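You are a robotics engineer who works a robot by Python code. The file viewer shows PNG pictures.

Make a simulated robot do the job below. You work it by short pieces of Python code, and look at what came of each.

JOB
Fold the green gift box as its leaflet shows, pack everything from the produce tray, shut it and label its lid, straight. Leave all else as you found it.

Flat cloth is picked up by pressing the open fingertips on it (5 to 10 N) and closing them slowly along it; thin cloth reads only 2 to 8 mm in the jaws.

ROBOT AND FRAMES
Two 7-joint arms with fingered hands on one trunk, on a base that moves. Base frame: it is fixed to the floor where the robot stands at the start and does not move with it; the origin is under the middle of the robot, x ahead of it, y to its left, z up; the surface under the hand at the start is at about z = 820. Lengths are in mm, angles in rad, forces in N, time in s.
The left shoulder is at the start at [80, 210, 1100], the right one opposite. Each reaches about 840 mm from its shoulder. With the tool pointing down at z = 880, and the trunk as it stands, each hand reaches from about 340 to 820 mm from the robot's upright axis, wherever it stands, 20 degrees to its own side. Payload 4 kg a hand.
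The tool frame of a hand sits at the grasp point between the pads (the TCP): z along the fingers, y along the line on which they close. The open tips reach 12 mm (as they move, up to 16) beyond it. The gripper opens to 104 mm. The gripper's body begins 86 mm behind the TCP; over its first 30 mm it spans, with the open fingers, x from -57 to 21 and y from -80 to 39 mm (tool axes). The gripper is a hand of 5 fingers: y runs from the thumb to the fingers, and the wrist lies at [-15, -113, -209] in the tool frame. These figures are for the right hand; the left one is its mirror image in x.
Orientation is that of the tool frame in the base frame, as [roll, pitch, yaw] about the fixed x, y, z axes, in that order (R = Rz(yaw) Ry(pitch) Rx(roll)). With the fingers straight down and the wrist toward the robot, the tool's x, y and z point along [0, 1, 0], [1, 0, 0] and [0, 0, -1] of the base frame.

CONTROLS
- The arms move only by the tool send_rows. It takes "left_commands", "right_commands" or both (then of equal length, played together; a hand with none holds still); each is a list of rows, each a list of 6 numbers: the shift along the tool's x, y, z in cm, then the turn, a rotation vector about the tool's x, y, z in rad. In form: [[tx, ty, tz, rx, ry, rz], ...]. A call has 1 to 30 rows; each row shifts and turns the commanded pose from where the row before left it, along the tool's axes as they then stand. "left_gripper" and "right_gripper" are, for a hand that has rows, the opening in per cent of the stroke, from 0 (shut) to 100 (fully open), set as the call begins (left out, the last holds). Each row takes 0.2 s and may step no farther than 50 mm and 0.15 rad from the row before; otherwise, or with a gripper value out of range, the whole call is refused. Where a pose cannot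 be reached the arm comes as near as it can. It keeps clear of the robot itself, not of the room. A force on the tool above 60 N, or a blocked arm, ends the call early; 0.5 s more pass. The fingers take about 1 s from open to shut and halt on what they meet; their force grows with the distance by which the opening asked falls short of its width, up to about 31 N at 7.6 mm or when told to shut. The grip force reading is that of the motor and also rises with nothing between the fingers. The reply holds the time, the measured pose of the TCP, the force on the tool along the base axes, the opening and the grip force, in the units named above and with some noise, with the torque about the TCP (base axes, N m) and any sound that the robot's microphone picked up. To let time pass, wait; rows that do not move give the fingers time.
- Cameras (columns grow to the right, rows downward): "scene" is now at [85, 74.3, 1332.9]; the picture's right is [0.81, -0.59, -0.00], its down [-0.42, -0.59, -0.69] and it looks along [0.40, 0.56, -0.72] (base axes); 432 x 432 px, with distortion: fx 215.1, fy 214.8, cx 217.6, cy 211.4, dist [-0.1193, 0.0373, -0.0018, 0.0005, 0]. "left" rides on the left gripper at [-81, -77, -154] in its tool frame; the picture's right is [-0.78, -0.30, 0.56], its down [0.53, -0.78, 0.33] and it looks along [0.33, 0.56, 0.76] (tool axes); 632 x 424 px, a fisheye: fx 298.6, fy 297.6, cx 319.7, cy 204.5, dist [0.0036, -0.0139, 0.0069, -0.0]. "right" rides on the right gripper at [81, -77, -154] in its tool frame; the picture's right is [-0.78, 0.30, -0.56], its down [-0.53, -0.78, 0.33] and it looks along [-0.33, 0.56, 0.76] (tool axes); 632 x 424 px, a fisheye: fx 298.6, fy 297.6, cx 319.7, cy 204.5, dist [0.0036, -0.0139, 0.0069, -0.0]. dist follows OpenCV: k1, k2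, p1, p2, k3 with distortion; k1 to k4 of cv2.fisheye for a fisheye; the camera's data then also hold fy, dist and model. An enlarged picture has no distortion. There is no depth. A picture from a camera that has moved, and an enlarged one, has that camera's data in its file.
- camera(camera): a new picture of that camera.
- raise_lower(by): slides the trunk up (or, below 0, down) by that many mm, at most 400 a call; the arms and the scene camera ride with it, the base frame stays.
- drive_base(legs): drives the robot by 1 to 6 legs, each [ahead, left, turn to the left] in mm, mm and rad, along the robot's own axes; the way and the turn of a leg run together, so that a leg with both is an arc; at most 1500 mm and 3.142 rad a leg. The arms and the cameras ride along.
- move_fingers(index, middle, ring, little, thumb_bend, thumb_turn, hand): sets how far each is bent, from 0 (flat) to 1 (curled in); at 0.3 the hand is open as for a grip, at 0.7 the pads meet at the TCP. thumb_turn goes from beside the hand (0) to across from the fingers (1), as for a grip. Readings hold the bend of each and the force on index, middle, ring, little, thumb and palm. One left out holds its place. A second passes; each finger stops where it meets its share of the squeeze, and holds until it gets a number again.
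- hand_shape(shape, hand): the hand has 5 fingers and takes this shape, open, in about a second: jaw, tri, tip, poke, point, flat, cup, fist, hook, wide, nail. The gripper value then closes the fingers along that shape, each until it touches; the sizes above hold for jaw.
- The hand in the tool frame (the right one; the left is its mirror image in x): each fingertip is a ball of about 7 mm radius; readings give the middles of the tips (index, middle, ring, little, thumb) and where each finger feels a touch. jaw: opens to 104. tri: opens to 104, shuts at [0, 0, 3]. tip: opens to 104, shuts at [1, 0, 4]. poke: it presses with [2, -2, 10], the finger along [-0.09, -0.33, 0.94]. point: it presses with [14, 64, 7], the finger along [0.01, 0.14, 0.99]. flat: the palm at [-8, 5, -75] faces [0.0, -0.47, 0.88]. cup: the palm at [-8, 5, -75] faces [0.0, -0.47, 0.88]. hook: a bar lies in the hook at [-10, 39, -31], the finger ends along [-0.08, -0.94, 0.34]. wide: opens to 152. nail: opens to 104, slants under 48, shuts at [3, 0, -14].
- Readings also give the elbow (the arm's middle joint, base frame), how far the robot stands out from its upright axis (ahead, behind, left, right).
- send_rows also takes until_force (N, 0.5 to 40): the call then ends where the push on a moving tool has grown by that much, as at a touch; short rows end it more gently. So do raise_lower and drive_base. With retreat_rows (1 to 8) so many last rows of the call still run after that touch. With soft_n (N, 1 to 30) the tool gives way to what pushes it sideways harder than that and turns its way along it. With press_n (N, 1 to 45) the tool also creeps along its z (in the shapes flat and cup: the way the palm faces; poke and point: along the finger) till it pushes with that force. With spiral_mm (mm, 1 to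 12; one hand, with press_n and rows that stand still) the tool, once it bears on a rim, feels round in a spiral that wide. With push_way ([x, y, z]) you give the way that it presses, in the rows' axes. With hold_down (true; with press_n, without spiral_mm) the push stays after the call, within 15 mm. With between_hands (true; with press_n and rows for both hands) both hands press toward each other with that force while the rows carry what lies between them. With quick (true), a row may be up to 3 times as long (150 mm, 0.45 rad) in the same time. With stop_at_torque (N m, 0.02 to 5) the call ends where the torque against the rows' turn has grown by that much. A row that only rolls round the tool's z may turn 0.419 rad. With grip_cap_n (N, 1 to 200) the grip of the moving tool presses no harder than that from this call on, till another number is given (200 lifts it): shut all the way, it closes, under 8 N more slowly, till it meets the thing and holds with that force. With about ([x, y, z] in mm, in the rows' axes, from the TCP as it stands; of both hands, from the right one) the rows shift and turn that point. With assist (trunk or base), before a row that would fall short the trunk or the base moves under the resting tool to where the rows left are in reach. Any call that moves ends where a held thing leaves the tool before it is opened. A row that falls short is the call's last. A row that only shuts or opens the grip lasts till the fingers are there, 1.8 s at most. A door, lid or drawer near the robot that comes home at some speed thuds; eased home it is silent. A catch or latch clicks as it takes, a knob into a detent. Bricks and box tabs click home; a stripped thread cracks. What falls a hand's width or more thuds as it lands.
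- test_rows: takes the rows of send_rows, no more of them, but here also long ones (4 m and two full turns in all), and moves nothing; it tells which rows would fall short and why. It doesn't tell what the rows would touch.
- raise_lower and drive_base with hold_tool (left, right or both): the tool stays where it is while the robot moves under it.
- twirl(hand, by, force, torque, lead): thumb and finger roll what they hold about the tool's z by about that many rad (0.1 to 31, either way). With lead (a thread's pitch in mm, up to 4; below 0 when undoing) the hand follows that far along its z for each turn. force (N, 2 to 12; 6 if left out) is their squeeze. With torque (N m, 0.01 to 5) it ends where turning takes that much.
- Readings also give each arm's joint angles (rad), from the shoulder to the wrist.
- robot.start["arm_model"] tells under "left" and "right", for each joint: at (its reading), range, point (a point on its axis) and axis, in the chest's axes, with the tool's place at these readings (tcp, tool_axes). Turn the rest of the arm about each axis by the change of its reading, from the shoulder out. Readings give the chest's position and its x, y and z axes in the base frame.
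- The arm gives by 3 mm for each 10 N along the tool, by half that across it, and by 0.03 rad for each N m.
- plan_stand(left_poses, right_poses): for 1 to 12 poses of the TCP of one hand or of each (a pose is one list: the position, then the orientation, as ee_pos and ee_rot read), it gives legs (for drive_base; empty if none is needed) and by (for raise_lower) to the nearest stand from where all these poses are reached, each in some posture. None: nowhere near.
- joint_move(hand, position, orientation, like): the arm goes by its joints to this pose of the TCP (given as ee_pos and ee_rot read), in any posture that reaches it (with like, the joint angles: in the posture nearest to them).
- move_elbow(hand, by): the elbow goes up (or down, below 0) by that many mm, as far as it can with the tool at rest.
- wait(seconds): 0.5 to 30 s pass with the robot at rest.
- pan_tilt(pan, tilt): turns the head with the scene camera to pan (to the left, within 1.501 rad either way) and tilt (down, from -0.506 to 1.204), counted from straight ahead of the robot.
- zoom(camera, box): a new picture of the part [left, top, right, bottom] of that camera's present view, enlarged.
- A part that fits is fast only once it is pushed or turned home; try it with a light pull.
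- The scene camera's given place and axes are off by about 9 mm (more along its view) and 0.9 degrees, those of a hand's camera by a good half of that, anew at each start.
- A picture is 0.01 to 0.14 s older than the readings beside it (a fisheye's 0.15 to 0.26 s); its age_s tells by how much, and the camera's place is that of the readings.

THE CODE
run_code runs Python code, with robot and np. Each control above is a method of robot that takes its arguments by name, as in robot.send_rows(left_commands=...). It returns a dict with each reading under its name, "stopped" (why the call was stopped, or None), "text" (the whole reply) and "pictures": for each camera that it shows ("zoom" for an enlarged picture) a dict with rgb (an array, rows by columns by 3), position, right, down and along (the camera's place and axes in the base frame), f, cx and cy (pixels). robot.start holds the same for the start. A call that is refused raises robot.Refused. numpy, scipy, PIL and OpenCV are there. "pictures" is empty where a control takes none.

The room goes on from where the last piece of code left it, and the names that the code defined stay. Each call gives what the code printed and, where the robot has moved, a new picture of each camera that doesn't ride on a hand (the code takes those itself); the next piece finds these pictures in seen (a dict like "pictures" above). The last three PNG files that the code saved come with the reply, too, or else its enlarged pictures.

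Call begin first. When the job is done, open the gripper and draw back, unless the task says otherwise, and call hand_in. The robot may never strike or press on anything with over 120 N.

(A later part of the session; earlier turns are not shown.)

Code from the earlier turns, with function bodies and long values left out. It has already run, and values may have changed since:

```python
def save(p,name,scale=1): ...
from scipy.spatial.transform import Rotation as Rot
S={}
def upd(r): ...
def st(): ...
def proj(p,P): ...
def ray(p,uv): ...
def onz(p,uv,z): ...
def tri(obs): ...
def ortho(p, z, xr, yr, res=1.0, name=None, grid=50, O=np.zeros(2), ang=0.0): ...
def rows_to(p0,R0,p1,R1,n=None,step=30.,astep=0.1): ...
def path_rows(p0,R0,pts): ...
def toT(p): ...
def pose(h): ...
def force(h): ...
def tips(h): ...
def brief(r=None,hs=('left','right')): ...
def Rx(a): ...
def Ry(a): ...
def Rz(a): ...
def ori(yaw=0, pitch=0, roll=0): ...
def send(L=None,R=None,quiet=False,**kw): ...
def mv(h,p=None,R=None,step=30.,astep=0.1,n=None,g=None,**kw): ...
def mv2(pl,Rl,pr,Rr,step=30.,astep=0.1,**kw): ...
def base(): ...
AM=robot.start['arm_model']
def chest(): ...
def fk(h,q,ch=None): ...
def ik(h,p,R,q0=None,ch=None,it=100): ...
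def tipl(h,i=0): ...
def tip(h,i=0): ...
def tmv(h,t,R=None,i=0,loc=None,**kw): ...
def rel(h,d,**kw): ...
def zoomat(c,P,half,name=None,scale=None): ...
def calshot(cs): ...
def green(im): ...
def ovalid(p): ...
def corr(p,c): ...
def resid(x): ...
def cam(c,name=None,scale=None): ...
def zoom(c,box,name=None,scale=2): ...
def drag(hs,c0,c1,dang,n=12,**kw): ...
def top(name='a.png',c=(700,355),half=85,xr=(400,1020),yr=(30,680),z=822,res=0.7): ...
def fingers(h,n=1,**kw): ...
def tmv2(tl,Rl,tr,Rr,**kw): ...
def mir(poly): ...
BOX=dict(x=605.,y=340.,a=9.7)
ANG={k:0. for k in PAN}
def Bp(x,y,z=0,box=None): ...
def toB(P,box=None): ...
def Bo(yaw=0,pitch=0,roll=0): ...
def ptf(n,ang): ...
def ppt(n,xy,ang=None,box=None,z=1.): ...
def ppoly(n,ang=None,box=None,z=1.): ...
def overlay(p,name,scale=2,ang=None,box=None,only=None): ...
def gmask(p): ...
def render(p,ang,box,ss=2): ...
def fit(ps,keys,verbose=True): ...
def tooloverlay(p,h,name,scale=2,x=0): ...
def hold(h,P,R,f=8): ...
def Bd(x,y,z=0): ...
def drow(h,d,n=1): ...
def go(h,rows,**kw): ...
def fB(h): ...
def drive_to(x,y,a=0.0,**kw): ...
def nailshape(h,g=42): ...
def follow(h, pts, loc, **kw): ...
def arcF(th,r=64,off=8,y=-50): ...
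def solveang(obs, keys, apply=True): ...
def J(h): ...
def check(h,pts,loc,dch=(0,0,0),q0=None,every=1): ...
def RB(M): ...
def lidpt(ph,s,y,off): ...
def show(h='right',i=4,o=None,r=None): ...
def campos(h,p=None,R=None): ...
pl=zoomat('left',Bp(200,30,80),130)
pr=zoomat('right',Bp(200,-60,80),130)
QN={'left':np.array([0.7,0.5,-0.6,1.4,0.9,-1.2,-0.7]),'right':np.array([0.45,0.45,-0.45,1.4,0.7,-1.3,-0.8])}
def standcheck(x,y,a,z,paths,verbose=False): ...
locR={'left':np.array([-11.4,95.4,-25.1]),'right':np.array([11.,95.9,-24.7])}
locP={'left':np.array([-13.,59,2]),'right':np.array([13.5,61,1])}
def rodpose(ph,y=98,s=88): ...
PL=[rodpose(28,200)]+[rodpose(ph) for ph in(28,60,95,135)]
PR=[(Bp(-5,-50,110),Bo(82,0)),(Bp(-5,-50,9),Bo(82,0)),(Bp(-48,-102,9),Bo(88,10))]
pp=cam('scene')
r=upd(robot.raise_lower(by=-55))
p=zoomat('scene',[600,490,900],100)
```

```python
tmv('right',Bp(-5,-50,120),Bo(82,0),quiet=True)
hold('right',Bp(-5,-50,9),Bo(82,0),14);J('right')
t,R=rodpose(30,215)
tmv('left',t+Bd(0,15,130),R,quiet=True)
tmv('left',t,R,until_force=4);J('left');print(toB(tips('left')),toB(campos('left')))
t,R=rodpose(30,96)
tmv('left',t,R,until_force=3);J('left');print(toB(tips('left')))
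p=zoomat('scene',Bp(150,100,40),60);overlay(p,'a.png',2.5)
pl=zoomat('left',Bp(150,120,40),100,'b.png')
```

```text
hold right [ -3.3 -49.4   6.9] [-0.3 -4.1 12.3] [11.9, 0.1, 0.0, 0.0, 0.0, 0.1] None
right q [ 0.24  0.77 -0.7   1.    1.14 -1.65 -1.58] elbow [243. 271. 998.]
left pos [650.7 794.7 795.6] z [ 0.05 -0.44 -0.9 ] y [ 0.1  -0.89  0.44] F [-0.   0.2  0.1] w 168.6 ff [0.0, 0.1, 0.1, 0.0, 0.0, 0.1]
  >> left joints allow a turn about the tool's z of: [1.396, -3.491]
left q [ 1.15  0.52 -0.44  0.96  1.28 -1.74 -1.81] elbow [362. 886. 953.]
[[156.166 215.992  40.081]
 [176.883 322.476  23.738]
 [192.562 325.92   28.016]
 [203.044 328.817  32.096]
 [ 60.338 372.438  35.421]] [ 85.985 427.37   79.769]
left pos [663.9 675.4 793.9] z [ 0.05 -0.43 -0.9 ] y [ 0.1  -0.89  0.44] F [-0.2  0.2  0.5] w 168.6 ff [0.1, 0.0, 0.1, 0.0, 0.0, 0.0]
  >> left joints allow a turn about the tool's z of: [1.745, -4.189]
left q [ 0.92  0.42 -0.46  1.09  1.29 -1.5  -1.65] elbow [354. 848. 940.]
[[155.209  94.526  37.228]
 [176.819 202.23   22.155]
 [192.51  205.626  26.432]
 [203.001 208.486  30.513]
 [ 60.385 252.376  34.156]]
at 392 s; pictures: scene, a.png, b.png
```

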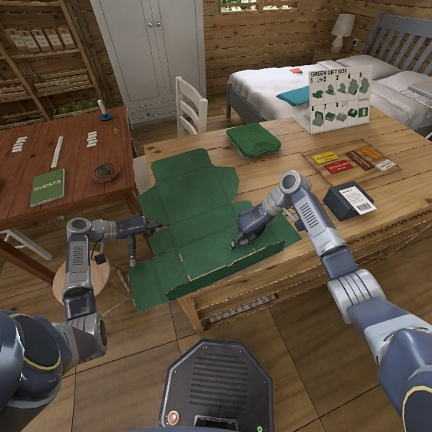

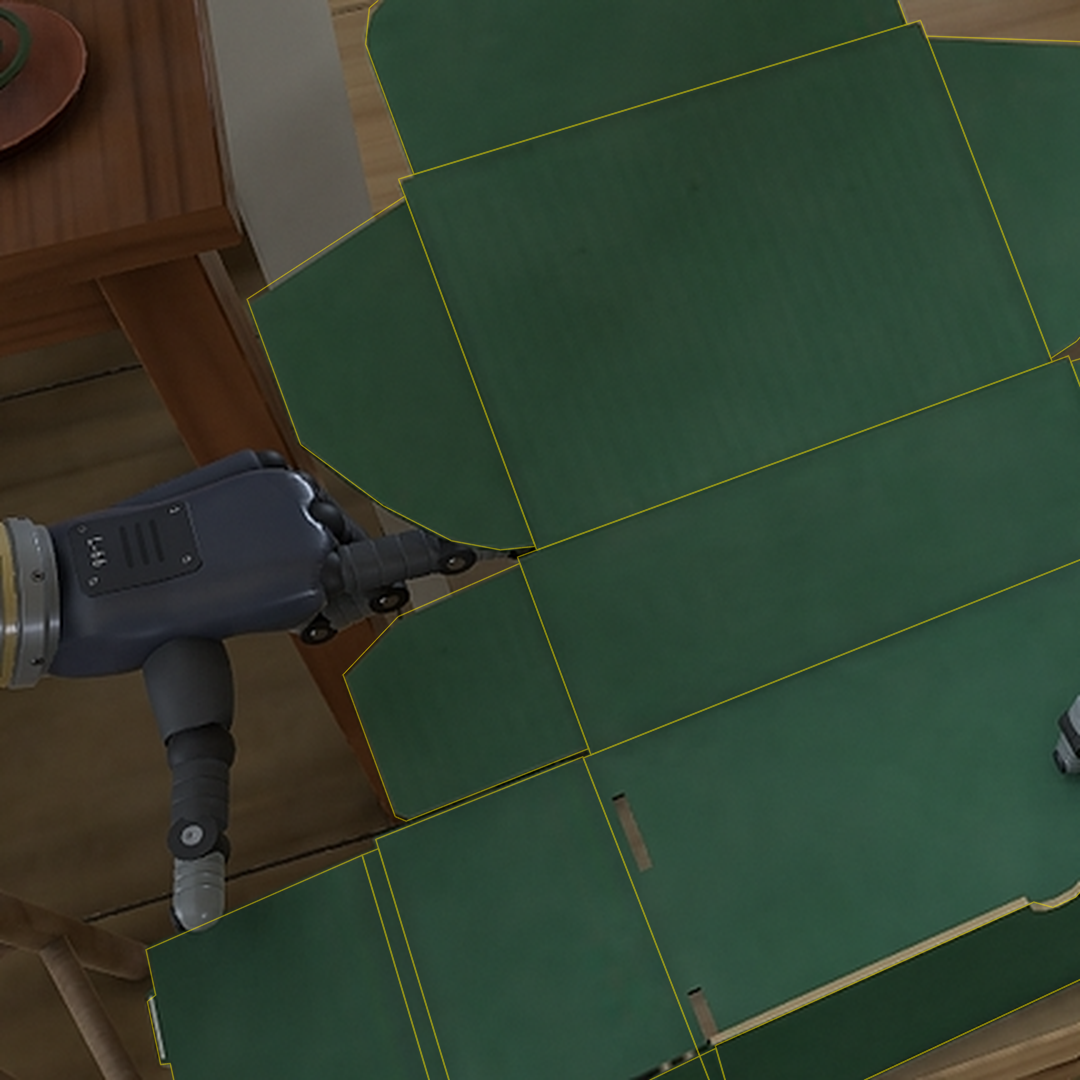

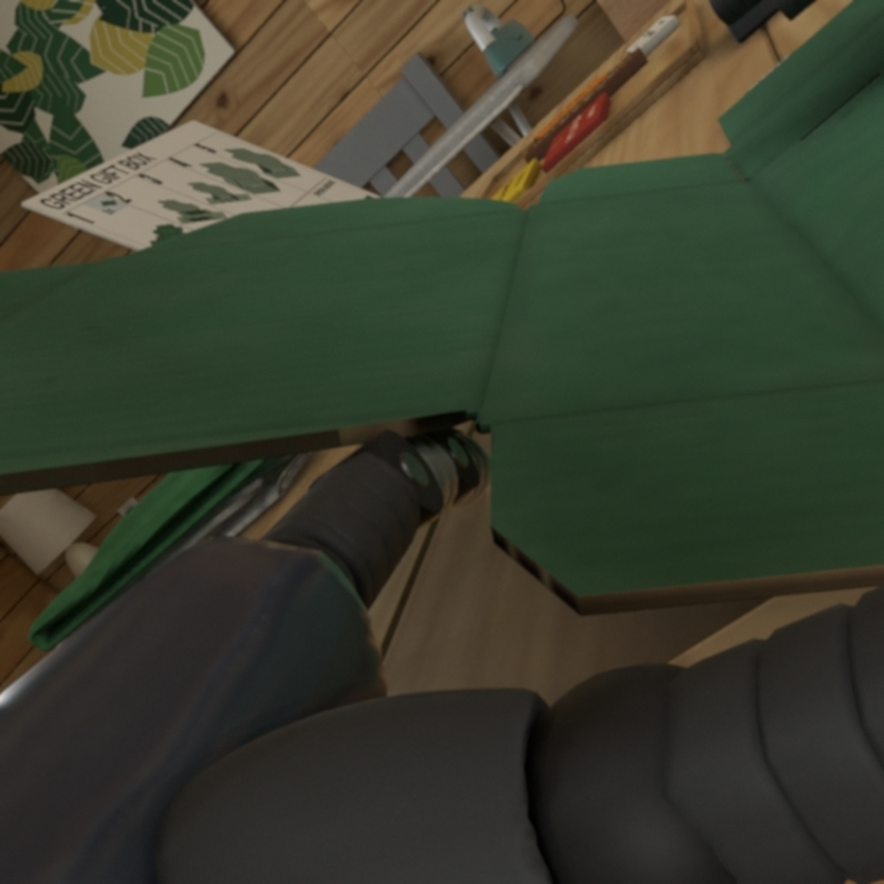

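```python
for ph in [36,44,54,66,80,92]:
    r=follow('left',[rodpose(ph,96)],locR['left'],step=8,quiet=True);print(ph,end=' ');show('left',0,r=r)
ANG['B']=90
p=zoomat('scene',Bp(50,0,100),100);overlay(p,'a.png',2.5)
for ph in [80,68,58,50]:
    r=follow('left',[rodpose(ph,96)],locR['left'],step=8,quiet=True);print(ph,end=' ');show('left',0,r=r)
```

```text
36 [154.   93.3  47.4] [-0.1  0.7  0.6] [0.5, 0.1, 0.0, 0.0, 0.0, 0.0] | [ -1.5 -47.    7.4] [ 0.5 -2.8 13.9] None
44 [145.8  94.1  58.9] [ 1.6  0.5 -0.8] [1.1, 0.1, 0.0, 0.0, 0.1, 0.0] | [ -1.6 -46.6   7.4] [-0.8 -2.  14.4] None
54 [134.1  95.1  69.7] [ 1.7  0.4 -1.3] [2.3, 0.0, 0.0, 0.0, 0.0, 0.0] | [ -1.4 -46.4   7.6] [-0.4 -2.7 13.8] None
66 [116.9  99.6  67.2] [ 3.   0.3 -0.5] [3.0, 0.1, 0.0, 0.1, 0.0, 0.0] | [ -1.6 -46.4   7.7] [-2.  -2.2 14.7] None
80 [91.2 96.1 75.4] [ 2.3 -0.5 -1.4] [3.0, 0.0, 0.0, 0.0, 0.0, 0.1] | [ -3.  -46.6   8.5] [-0.8 -1.8 14.6] None
92 [75.1 93.6 98.2] [ 2.  -1.  -1.5] [2.3, 0.0, 0.1, 0.0, 0.0, 0.0] | [ -2.  -47.    7.2] [-1.  -1.8 13.6] None
80 [93.  94.9 96.3] [ 1.8 -0.  -1.6] [1.8, 0.1, 0.0, 0.0, 0.1, 0.0] | [ -2.1 -47.    7.2] [-1.2 -0.6 14.3] None
68 [109.1  97.2  73.3] [ 1.   1.2 -0.6] [1.4, 0.0, 0.0, 0.1, 0.0, 0.0] | [ -3.1 -46.    6.9] [-1.4 -2.2 14. ] None
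58 [124.4  97.7  66. ] [0.9 0.2 0.6] [0.4, 0.1, 0.0, 0.0, 0.0, 0.0] | [ -3.1 -45.9   6.9] [-0.9 -1.2 13.8] None
50 [140.9  94.2  64.7] [-0.3  0.8  0. ] [0.1, 0.0, 0.0, 0.0, 0.0, 0.0] | [ -3.1 -45.9   6.9] [-1.2 -1.4 13.9] None
at 405 s; pictures: scene, a.png
```

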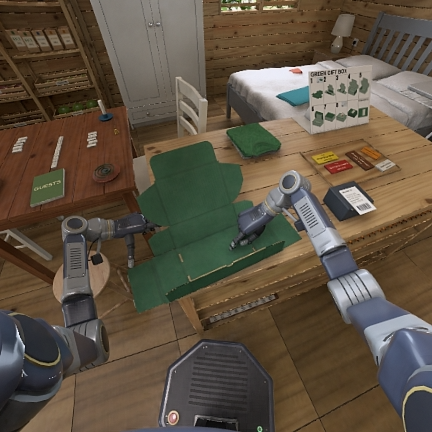

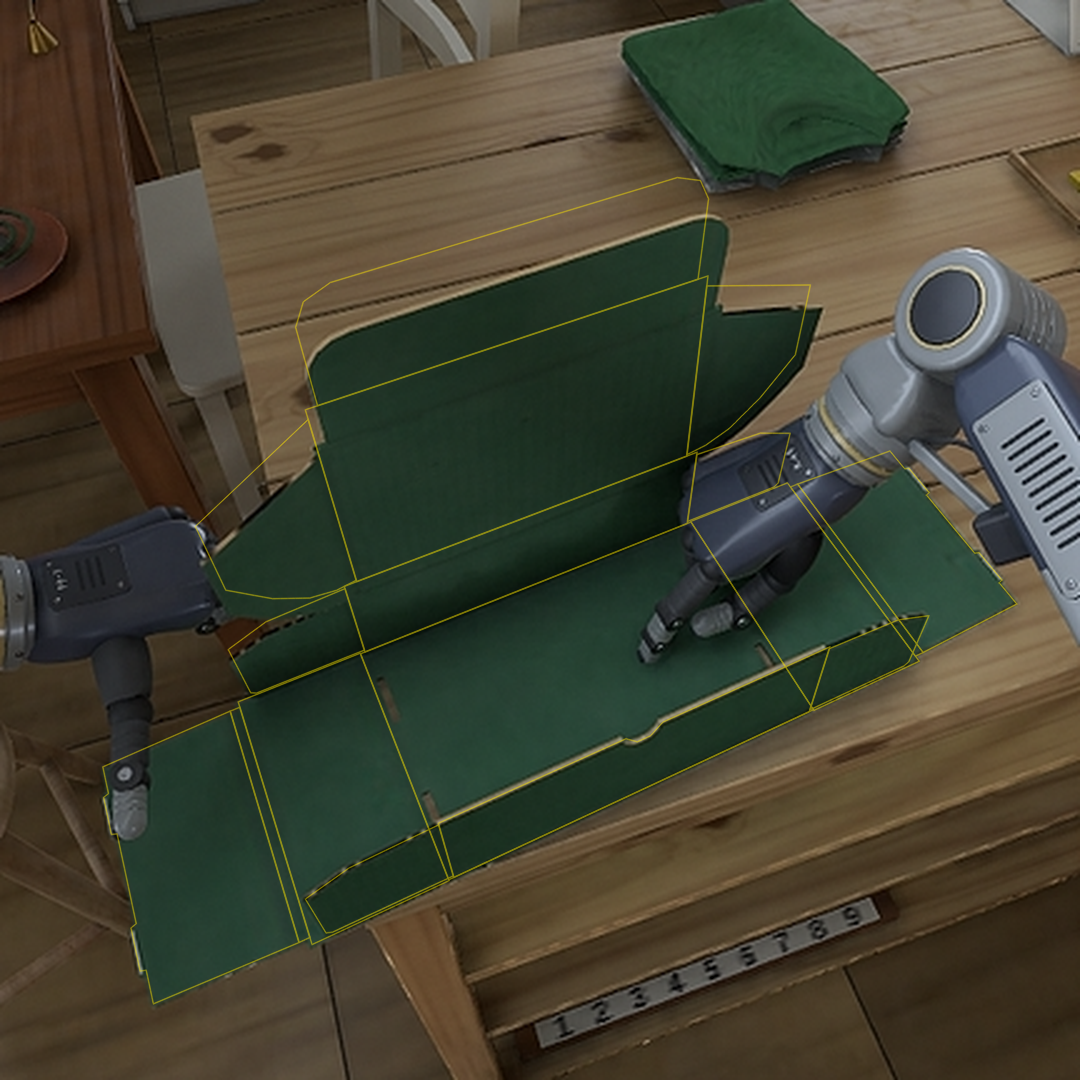

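```python
def err(h,t,R,loc):
    p,Q=pose(h);print('TCPerr',((p-(t-R@loc))@Rz(BOX['a'])).round(1),'rot',np.degrees(Rot.from_matrix(Q@R.T).as_rotvec()).round(1),'tip',S[h+'_fingertips'][0],S[h+'_bend'][0])
err('left',*rodpose(50,96),locR['left']);st();err('left',*rodpose(50,96),locR['left']);J('left')
for ph in [44,50,44]:
    r=follow('left',[rodpose(ph,96)],locR['left'],step=8,quiet=True);err('left',*rodpose(ph,96),locR['left']);st();err('left',*rodpose(ph,96),locR['left'])
```

```text
TCPerr [ 0.8 -0.5 -0.1] rot [-0.2  0.  -0.1] tip [-11.5, 97.4, -25.5] 0.0
TCPerr [ 0.8 -0.2 -0.4] rot [-0.2  0.  -0.1] tip [-12.4, 99.8, -29.3] 0.0
left q [ 0.96  0.38 -0.49  1.23  1.28 -1.55 -1.56] elbow [341. 847. 938.]
TCPerr [-0.1 -1.1  0. ] rot [ 0.3 -0.1 -0. ] tip [-12.2, 97.4, -26.7] 0.0
TCPerr [-0.3 -1.1  0.2] rot [ 0.3 -0.1 -0. ] tip [-12.0, 96.7, -25.0] 0.0
TCPerr [0.1 1.2 1.3] rot [ 0.4 -0.1 -0. ] tip [-12.0, 95.9, -24.1] 0.01
TCPerr [0.1 1.2 1.3] rot [ 0.2 -0.  -0.1] tip [-12.1, 96.8, -24.8] 0.0
TCPerr [-1.3 -1.5 -1.7] rot [-0.2  0.1  0. ] tip [-11.7, 95.7, -23.9] 0.0
TCPerr [-1.1 -1.5 -1.7] rot [-0.2  0.1  0. ] tip [-11.7, 95.7, -23.9] 0.0
at 409 s; pictures: scene
```

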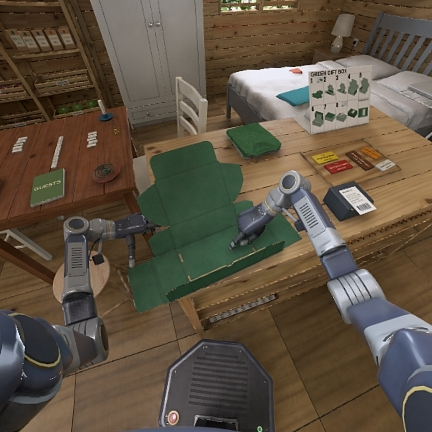

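```python
rel('right',[0,0,25],quiet=True)
hold('right',Bp(-42,-100,9),Bo(91,10),16);J('right');print(toB(tips('right')))
for ph in [60,75,90,100,110]:
    r=follow('left',[rodpose(ph,96)],locR['left'],step=8,quiet=True);print(ph,end=' ');show('left',0,r=r);err('left',*rodpose(ph,96),locR['left'])
ANG['B']=112
p=zoomat('scene',Bp(20,0,100),110);fit([p],['B']);overlay(p,'a.png',2.5)
pr=cam('right','b.png')
```

```text
hold right [-43.1 -88.1   7.3] [ 1.5 -2.8  9.6] [9.1, 0.0, 0.0, 0.1, 0.1, 0.1] None
right q [ 0.27  0.84 -0.65  0.73  1.24 -1.8  -1.93] elbow [ 249.  261. 1010.]
[[ -43.054  -88.087    7.347]
 [ -16.221 -169.135   49.061]
 [  -1.628 -172.988   53.504]
 [  10.771 -172.157   57.76 ]
 [ -45.549 -126.062   25.603]]
60 [129.4  94.4  74.3] [ 1.2 -0.4 -0.5] [0.8, 0.0, 0.1, 0.1, 0.0, 0.1] | [-44.2 -86.2   7.7] [-0.5 -3.  14.4] None
TCPerr [-0.2  0.2 -1. ] rot [-0.1  0.3 -0.1] tip [-10.4, 98.0, -26.0] 0.0
75 [109.9  94.7  81.8] [ 1.   0.2 -0.6] [1.4, 0.0, 0.1, 0.1, 0.0, 0.1] | [-43.3 -87.2   7.9] [ 1.  -0.9 16.5] None
TCPerr [ 0.7 -0.6 -1.3] rot [ 0.1 -0.1  0.2] tip [-10.3, 95.6, -24.2] 0.0
90 [86.4 93.7 94.6] [ 0.9  0.1 -0.1] [1.7, 0.1, 0.0, 0.0, 0.0, 0.0] | [-45.  -84.9   7.2] [-1.4  0.7 14.7] None
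TCPerr [ 0.4 -0.2  1.8] rot [ 0.1 -0.1  0.2] tip [-11.1, 98.9, -27.9] 0.0
100 [68.  91.9 99.4] [ 1.5 -0.6  0.3] [2.0, 0.0, 0.0, 0.1, 0.0, 0.0] | [-45.3 -87.1   6.2] [-0.9 -0.1 16. ] None
TCPerr [-1.4  0.  -0.6] rot [-0.1  0.1  0.3] tip [-11.8, 103.6, -33.3] 0.0
110 [55.5 95.  86.9] [ 2.5  0.5 -0.1] [2.1, 0.1, 0.0, 0.0, 0.1, 0.0] | [-45.5 -86.3   6.5] [-2.4  1.4 16.5] None
TCPerr [0.7 0.2 0.1] rot [-0.1 -0.3 -0.2] tip [-10.9, 96.9, -24.8] 0.0
{'x': 516.6, 'y': 487.2, 'a': 6.4} {'B': 105.3}
at 420 s; pictures: scene, a.png, b.png
```

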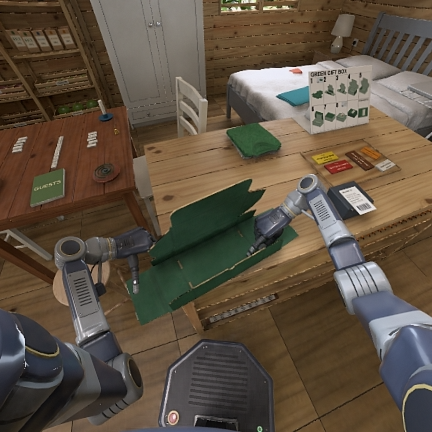

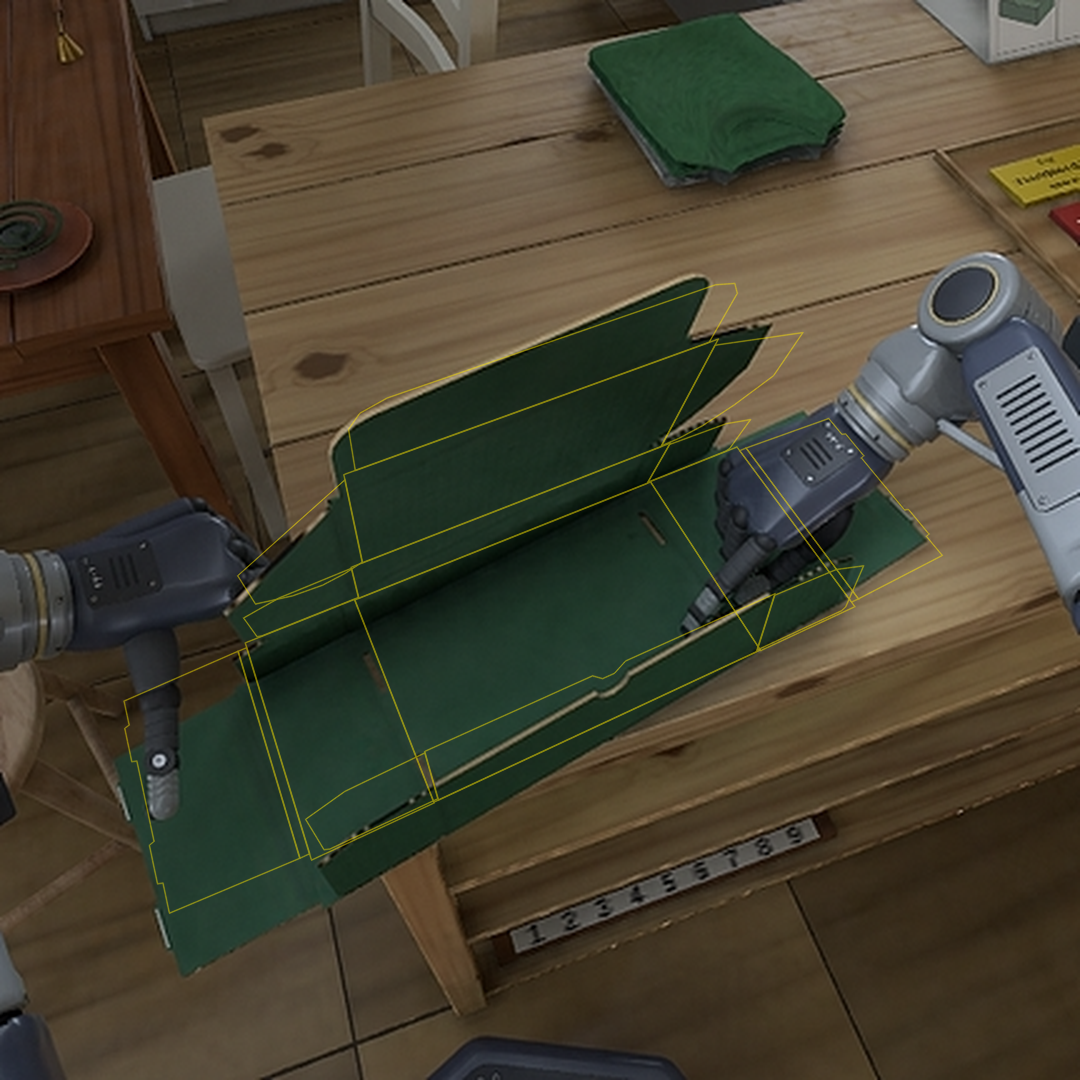

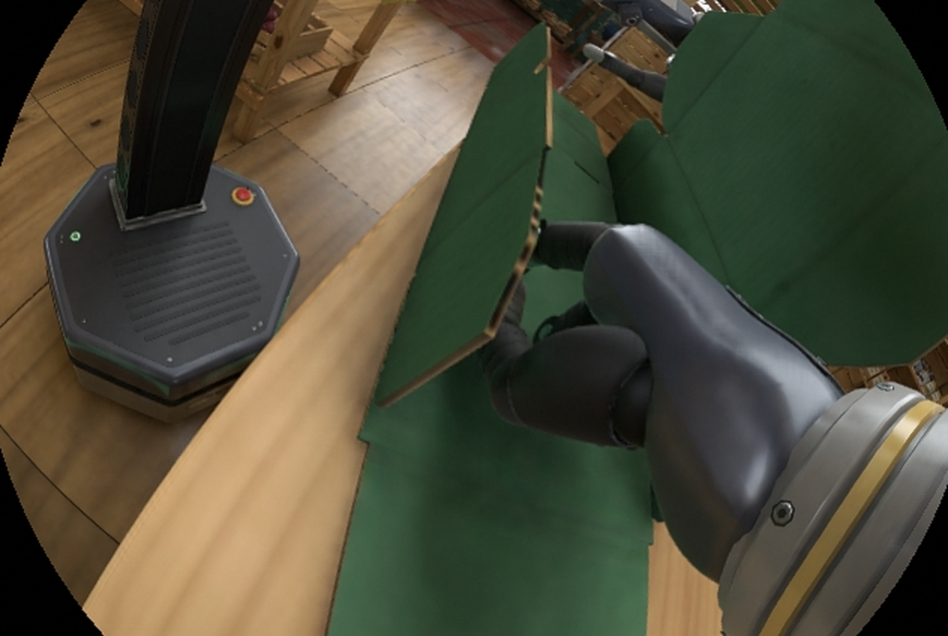

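```python
r=follow('left',[rodpose(ph,96) for ph in(100,90,80,70,62)],locR['left'],step=8,quiet=True);show('left',0,r=r)
rel('right',[0,0,110],quiet=True)
tmv('right',Bp(-150,-120,130),Bo(60,10),quiet=True)
fingers('right',1,index=0.0)
ANG['B']=65;BOX.update(x=502,y=486,a=11)
p=zoomat('scene',Bp(20,0,100),110);pr=zoomat('right',Bp(50,0,60),150);fit([p,pr],['x','y','a','B','lid']);overlay(p,'a.png',2.5);overlay(pr,'b.png',1.5)
show('left',0)
```

```text
[125.4  95.2  76.9] [-0.4 -0.5 -0.4] [0.1, 0.0, 0.0, 0.0, 0.1, 0.1] | [-44.5 -85.8   6.1] [-3.7  2.  16.9] None
{'x': 507.9, 'y': 488.6, 'a': 12.7} {'B': 59.9, 'lid': 0.9}
[142.9  77.1  75.6] [-0.5  0.6 -0.5] [0.0, 0.1, 0.1, 0.0, 0.0, 0.0] | [-133.6  -84.6  162.9] [0.2 0.3 0.4] None
at 427 s; pictures: scene, a.png, b.png
```

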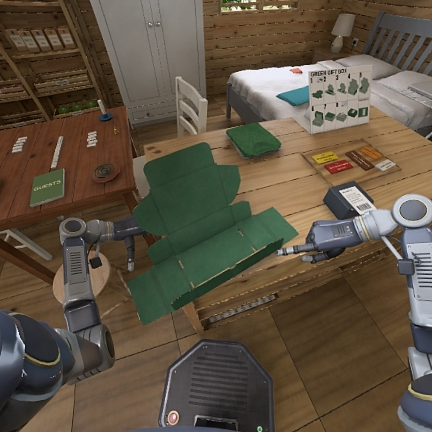

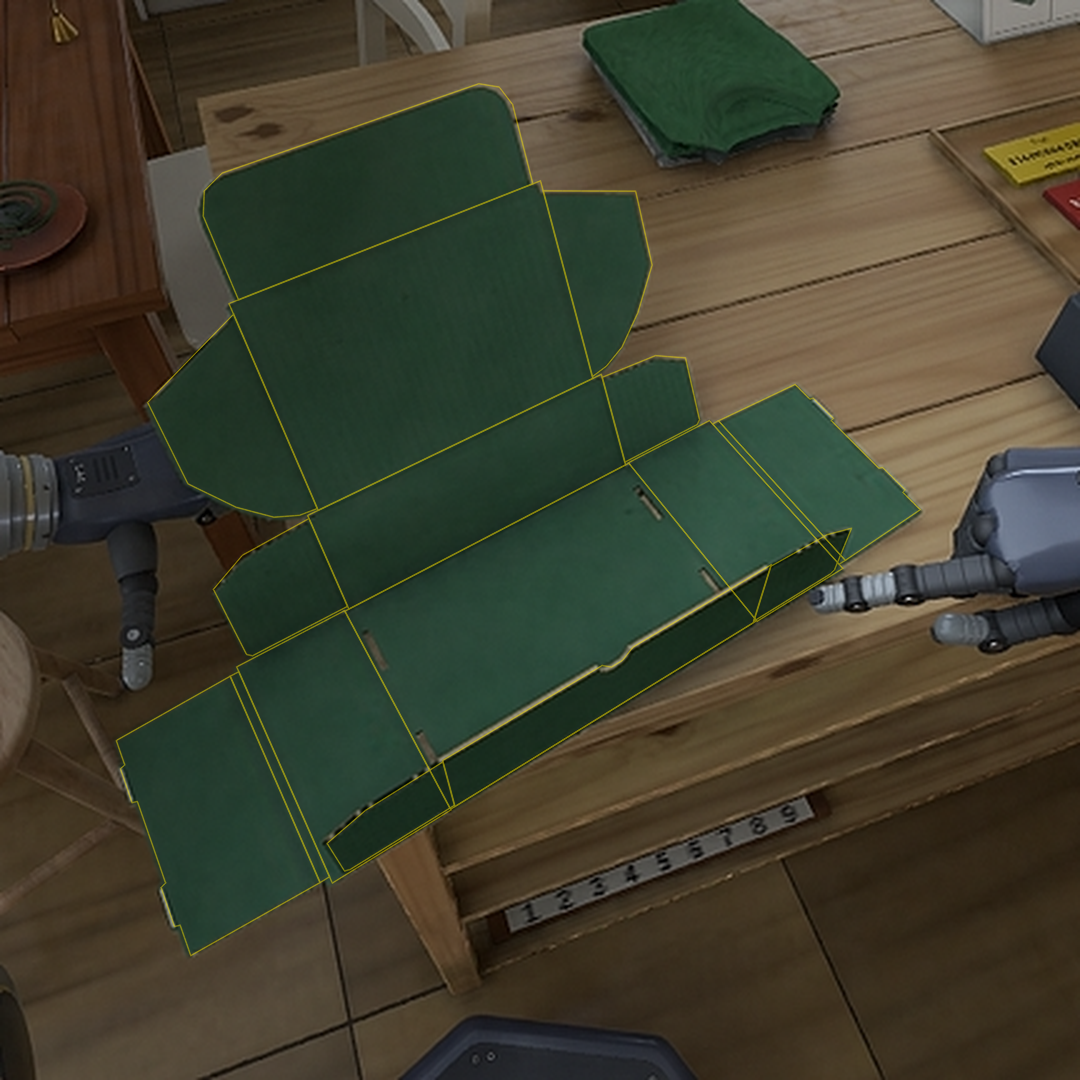

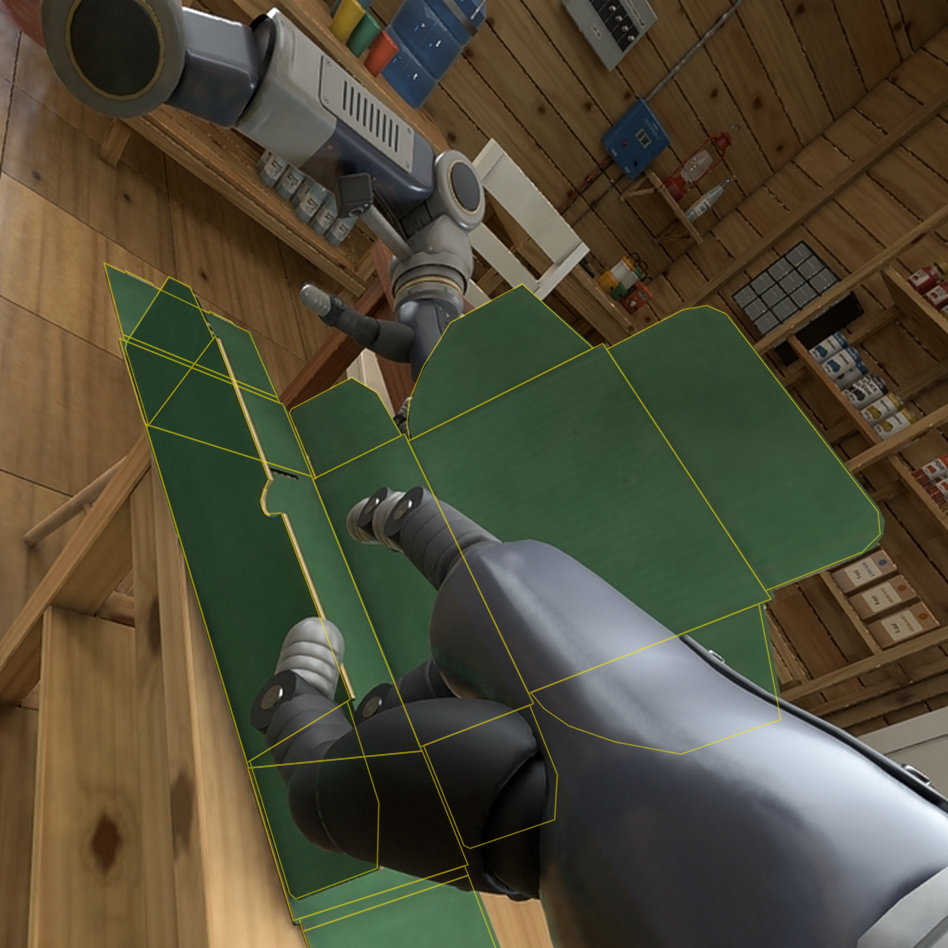

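```python
Rs=Bo(32,0)
PR=[(Bp(-130,60,110),Rs),(Bp(-110,75,12),Rs),(Bp(-85,85,12),Rs),(Bp(-60,85,12),Rs)]
check('right',PR,locR['right'])
check('left',[rodpose(ph,96) for ph in(55,90,110,135)],locR['left'])
```

```text
0 err 0 0.0 [ 1.84  0.49 -2.16  2.37  0.8  -1.49 -0.54] elbow [-17. 301. 963.] wrist [ 237.  353. 1115.]
1 err 0 0.0 [ 1.85  0.57 -2.45  2.1   0.68 -1.07 -0.56] elbow [-30. 281. 978.] wrist [ 253.  372. 1017.]
2 err 0 0.0 [ 1.79  0.45 -2.41  2.05  0.62 -1.13 -0.55] elbow [ -6. 299. 959.] wrist [ 276.  387. 1017.]
3 err 0 0.0 [ 1.75  0.33 -2.33  1.99  0.59 -1.2  -0.59] elbow [ 17. 323. 944.] wrist [ 300.  393. 1017.]
0 err 0 0.0 [ 1.06  0.2  -0.43  1.44  1.18 -1.58 -1.52] elbow [293. 819. 926.] wrist [585. 879. 962.]
1 err 0 0.0 [ 1.12  0.04 -0.42  1.67  1.12 -1.68 -1.48] elbow [253. 790. 923.] wrist [537. 869. 983.]
2 err 0 0.0 [ 1.15 -0.13 -0.39  1.85  1.02 -1.67 -1.63] elbow [217. 757. 929.] wrist [493. 854. 998.]
3 err 0 0.0 [ 1.16 -0.37 -0.34  2.01  0.91 -1.58 -1.94] elbow [166. 708. 951.] wrist [435. 835. 996.]
at 427 s; pictures: none, as the robot has not moved
```

```python
tmv('left',rodpose(52,110)[0],rodpose(52)[1],loc=locR['left'],quiet=True)
b,h=base();r=drive_to(10,635,h,hold_tool='both');brief(r);J('left');J('right')
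check('right',PR,locR['right'])
r=follow('right',PR[:2],locR['right'],quiet=True);show('right',0,r=r);J('right')
r=follow('right',[(Bp(-88,88,12),Rs)],locR['right'],until_force=2,quiet=True);show('right',0,r=r);J('right')
p=zoomat('scene',Bp(20,0,100),100);fit([p],['x','y','a']);overlay(p,'a.png',2.5)
```

```text
base (array([  5.496, 634.006]), -0.43) None
left pos [614.3 698.9 819.8] z [ 0.09 -0.43 -0.9 ] y [ 0.19 -0.88  0.44] F [ 0.2 -0.2  0.2] w 168.6 ff [0.1, 0.0, 0.0, 0.1, 0.0, 0.1]
right pos [371.2 287.  940.2] z [ 0.07  0.16 -0.98] y [0.39 0.9  0.18] F [ 0.5 -0.5  0.4] w 50.9 ff [0.0, 0.0, 0.0, 0.0, 0.0, 0.1]
left q [ 0.9   0.54 -0.44  1.02  1.33 -1.44 -1.57] elbow [287. 867. 958.]
right q [ 0.84  0.89 -1.01  1.4   1.57 -1.63 -1.22] elbow [  43.  191. 1027.]
0 err 0 0.0 [ 0.99  0.49 -1.44  2.07  0.85 -1.49 -0.43] elbow [ -4. 269. 956.] wrist [ 237.  353. 1115.]
1 err 0 0.0 [ 1.22  0.29 -1.72  1.83  0.67 -1.26 -0.65] elbow [-32. 324. 935.] wrist [ 253.  372. 1017.]
2 err 0 0.0 [ 0.91  0.27 -1.45  1.77  0.64 -1.26 -0.62] elbow [ -7. 331. 932.] wrist [ 276.  387. 1017.]
3 err 0 0.0 [ 0.7   0.37 -1.33  1.69  0.68 -1.2  -0.54] elbow [ 22. 308. 940.] wrist [ 300.  393. 1017.]
[-110.3   78.6   13.2] [-1.1  0.3 -0.5] [0.0, 0.0, 0.0, 0.1, 0.0, 0.0] | [138.9 107.6  63.2] [ 0.1 -0.2  0. ] None
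right q [ 1.21  0.31 -1.72  1.84  0.69 -1.26 -0.64] elbow [-33. 321. 939.]
[-88.1  86.   10.1] [-0.5  0.5 -0.7] [0.2, 0.0, 0.0, 0.1, 0.1, 0.0] | [138.8 107.7  63.3] [ 0.5 -0.8  0.2] None
right q [ 0.98  0.3  -1.56  1.78  0.66 -1.23 -0.59] elbow [-12. 320. 936.]
{'x': 507.0, 'y': 490.1, 'a': 12.6} {}
at 435 s; pictures: scene, a.png
```

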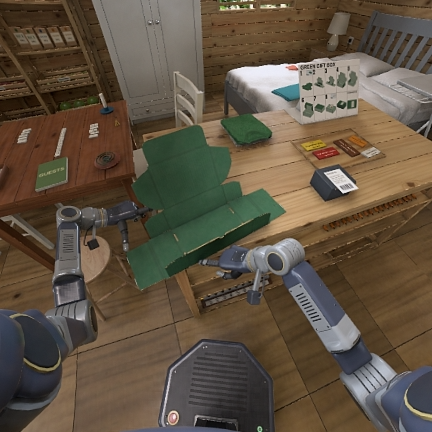

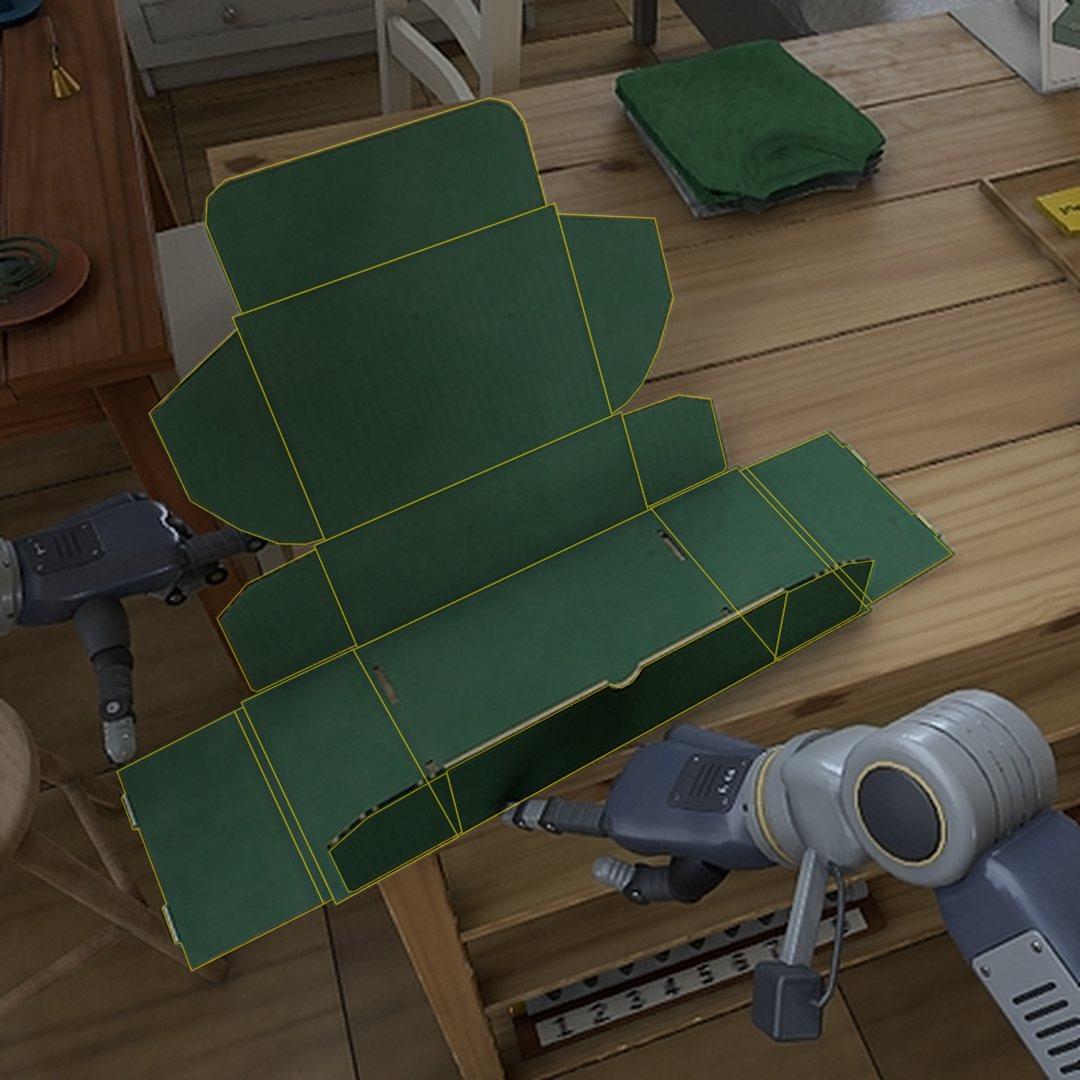

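```python
rel('left',Bd(5,110,0),quiet=True)
r=rel('right',Bd(32,-3,0),step=4,quiet=True);show('right',0,r=r)
BOX.update(x=522,y=490,a=6)
p=zoomat('scene',Bp(20,0,100),100);fit([p],['x','y','a']);overlay(p,'a.png',2.5);show('right',0)
```

```text
[-55.4  81.7  10.5] [ 0.5  0.3 -0.8] [0.0, 0.0, 0.1, 0.0, 0.0, 0.0] | [144.  215.4  64.2] [ 0.1 -0.1 -0.5] None
{'x': 529.0, 'y': 497.5, 'a': 5.9} {}
[-87.2  69.7  10.5] [ 0.5  0.3 -0.8] [0.0, 0.0, 0.1, 0.0, 0.0, 0.0] | [ 95.4 225.6  64.2] [ 0.1 -0.  -0.5] None
at 440 s; pictures: scene, a.png
```

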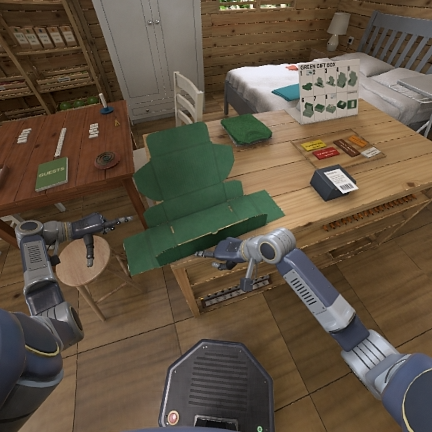

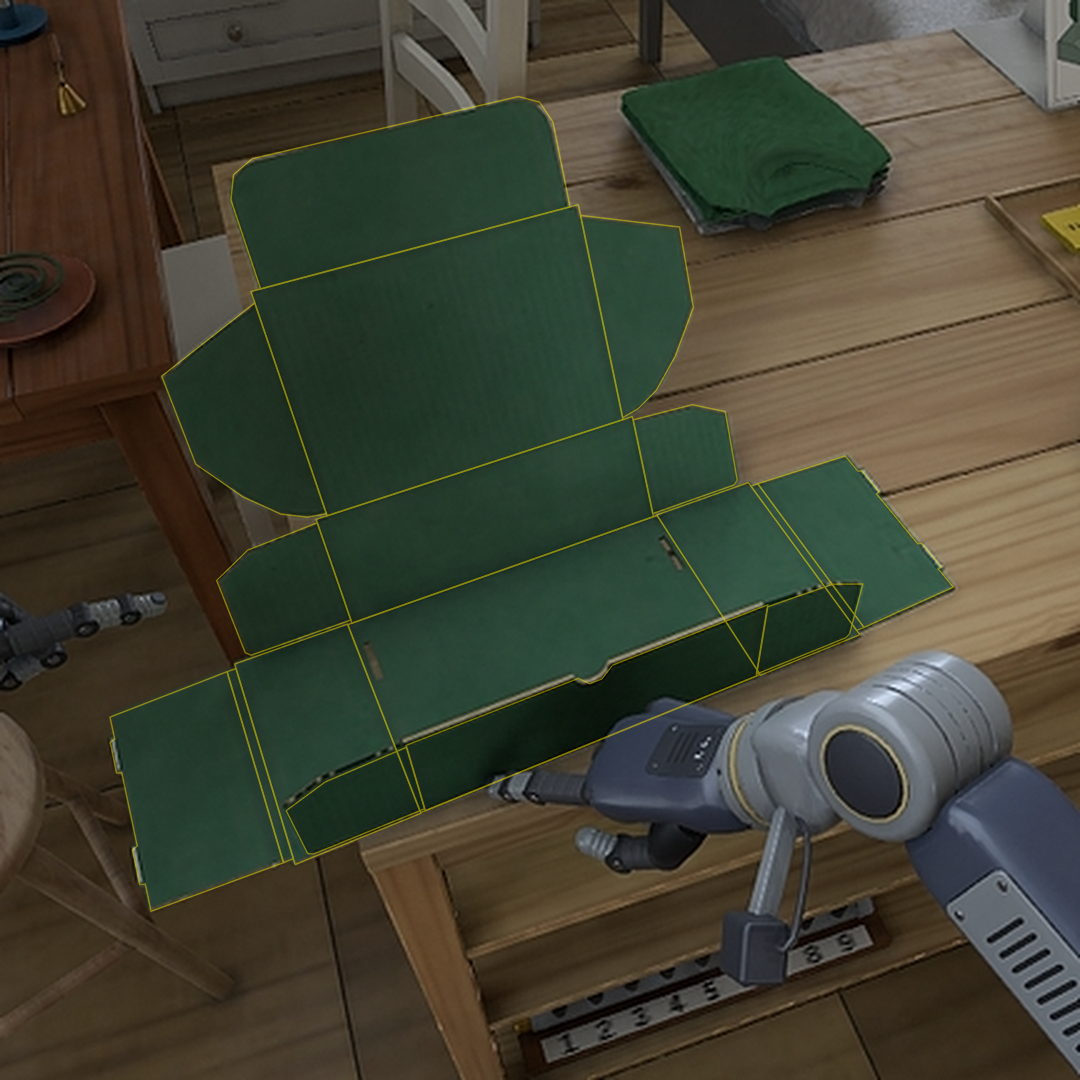

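```python
Rs=Bo(32,0)
r=follow('right',[(Bp(-92,85,11),Rs),(Bp(-92,102,11),Rs),(Bp(-86.5,103,11),Rs)],locR['right'],quiet=True);show('right',0,r=r)
def rodp(ph,y=96): return rodpose(ph,y,92-max(0,ph-55)*0.22 if ph<110 else 80)
r=follow('left',[rodp(54,215)],locR['left'],quiet=True)
r=follow('left',[rodp(54,94)],locR['left'],until_force=3,quiet=True);show('left',0,r=r)
for ph in [68,80,90,100,110]:
    r=follow('left',[rodp(ph,94)],locR['left'],step=5,quiet=True);print(ph,end=' ');show('left',0,r=r)
ANG['B']=108
p=zoomat('scene',Bp(20,0,100),100);fit([p],['x','y','a','B']);overlay(p,'a.png',2.5)
```

```text
[-87.5 105.5   8.4] [0.1 0.2 0.2] [0.0, 0.0, 0.0, 0.0, 0.0, 0.1] | [ 95.5 225.4  64.2] [ 1.  -0.4 -0.8] None
[136.8  92.2  69.5] [-0.1 -0.4 -0.6] [0.1, 0.0, 0.0, 0.0, 0.0, 0.0] | [-87.4 105.5   8.4] [ 0.2  0.4 -0.6] None
68 [117.4  95.   78.8] [ 1.5 -0.4 -0.6] [0.1, 0.0, 0.1, 0.0, 0.0, 0.0] | [-88.2 105.7  10. ] [-0.6 -0.4  0.9] None
80 [98.  93.9 82.4] [ 0.9  0.4 -0.5] [1.1, 0.0, 0.0, 0.1, 0.1, 0.1] | [-87.6 108.   12.9] [ 0.2 -0.   0.2] None
90 [90.4 95.4 85.7] [ 0.7  0.8 -0.1] [1.0, 0.1, 0.0, 0.0, 0.0, 0.1] | [-86.9 103.    9.2] [-1.4  0.9  1.4] None
100 [81.9 90.9 96.3] [ 0.3  0.2 -0.5] [1.9, 0.0, 0.1, 0.0, 0.0, 0.1] | [-79.7  99.5  15. ] [-2.1 -0.4 -2.2] None
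110 [69.2 97.4 79. ] [2.5 0.2 0.5] [2.5, 0.0, 0.0, 0.0, 0.1, 0.0] | [-85.6 101.1   7.6] [-1.7 -0.6 -2.4] None
{'x': 506.7, 'y': 494.2, 'a': 1.8} {'B': 98.7}
at 456 s; pictures: scene, a.png
```

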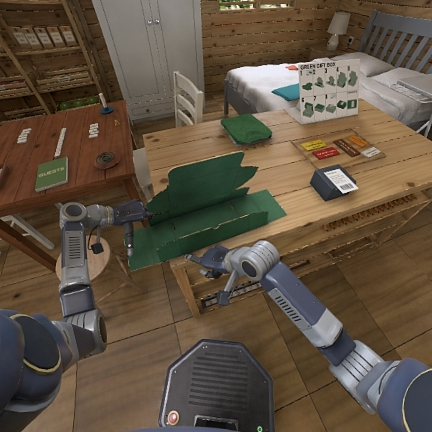

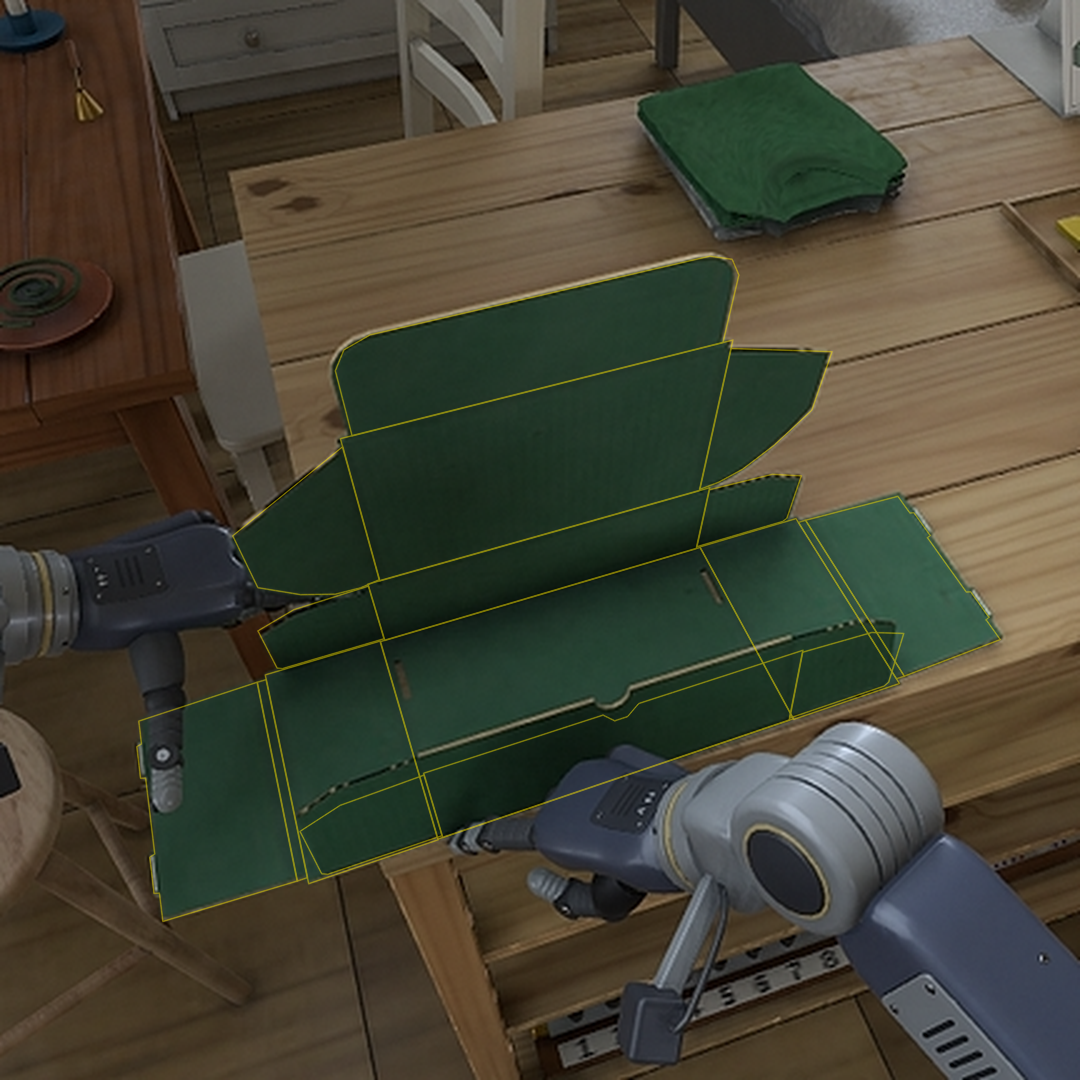

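```python
st();show('right',0);print(S['right_fingertips'],S['right_bend']);show('left',0);print(S['left_fingertips'])
pr=zoomat('right',tip('right'),110);overlay(pr,'a.png',1.5)
pl=zoomat('left',Bp(0,150,40),150);overlay(pl,'b.png',1.5)
p2=zoomat('scene',tip('right'),36,'c.png');print(proj(p2,tips('right'))*2)
```

```text
[-64.4  96.1  14.8] [-1.1 -0.4 -1.3] [1.8, 0.1, 0.1, 0.0, 0.0, 0.1] | [ 82.1 102.7  80.5] [ 1.4 -0.   1.4] None
[[3.0, 100.0, -30.8], [-10.6, -6.9, -57.8], [-25.1, -10.1, -63.0], [-37.5, -8.7, -67.1], [17.8, 31.4, -26.3]] [0.0, 1.0, 1.0, 1.0, 0.98, 0.87]
[ 82.1 102.7  80.5] [ 1.4 -0.   1.4] [1.2, 0.1, 0.1, 0.1, 0.1, 0.0] | [-64.4  96.1  14.8] [-1.1 -0.4 -1.3] None
[[-2.0, 96.1, -25.3], [9.5, -7.4, -57.2], [25.2, -8.6, -62.5], [35.7, -9.4, -67.4], [-106.9, -47.2, -90.1]]
[[441.431 420.221]
 [803.969 542.498]
 [846.577 493.994]
 [868.641 445.122]
 [618.914 605.192]]
at 465 s; pictures: scene, a.png, b.png, c.png
```

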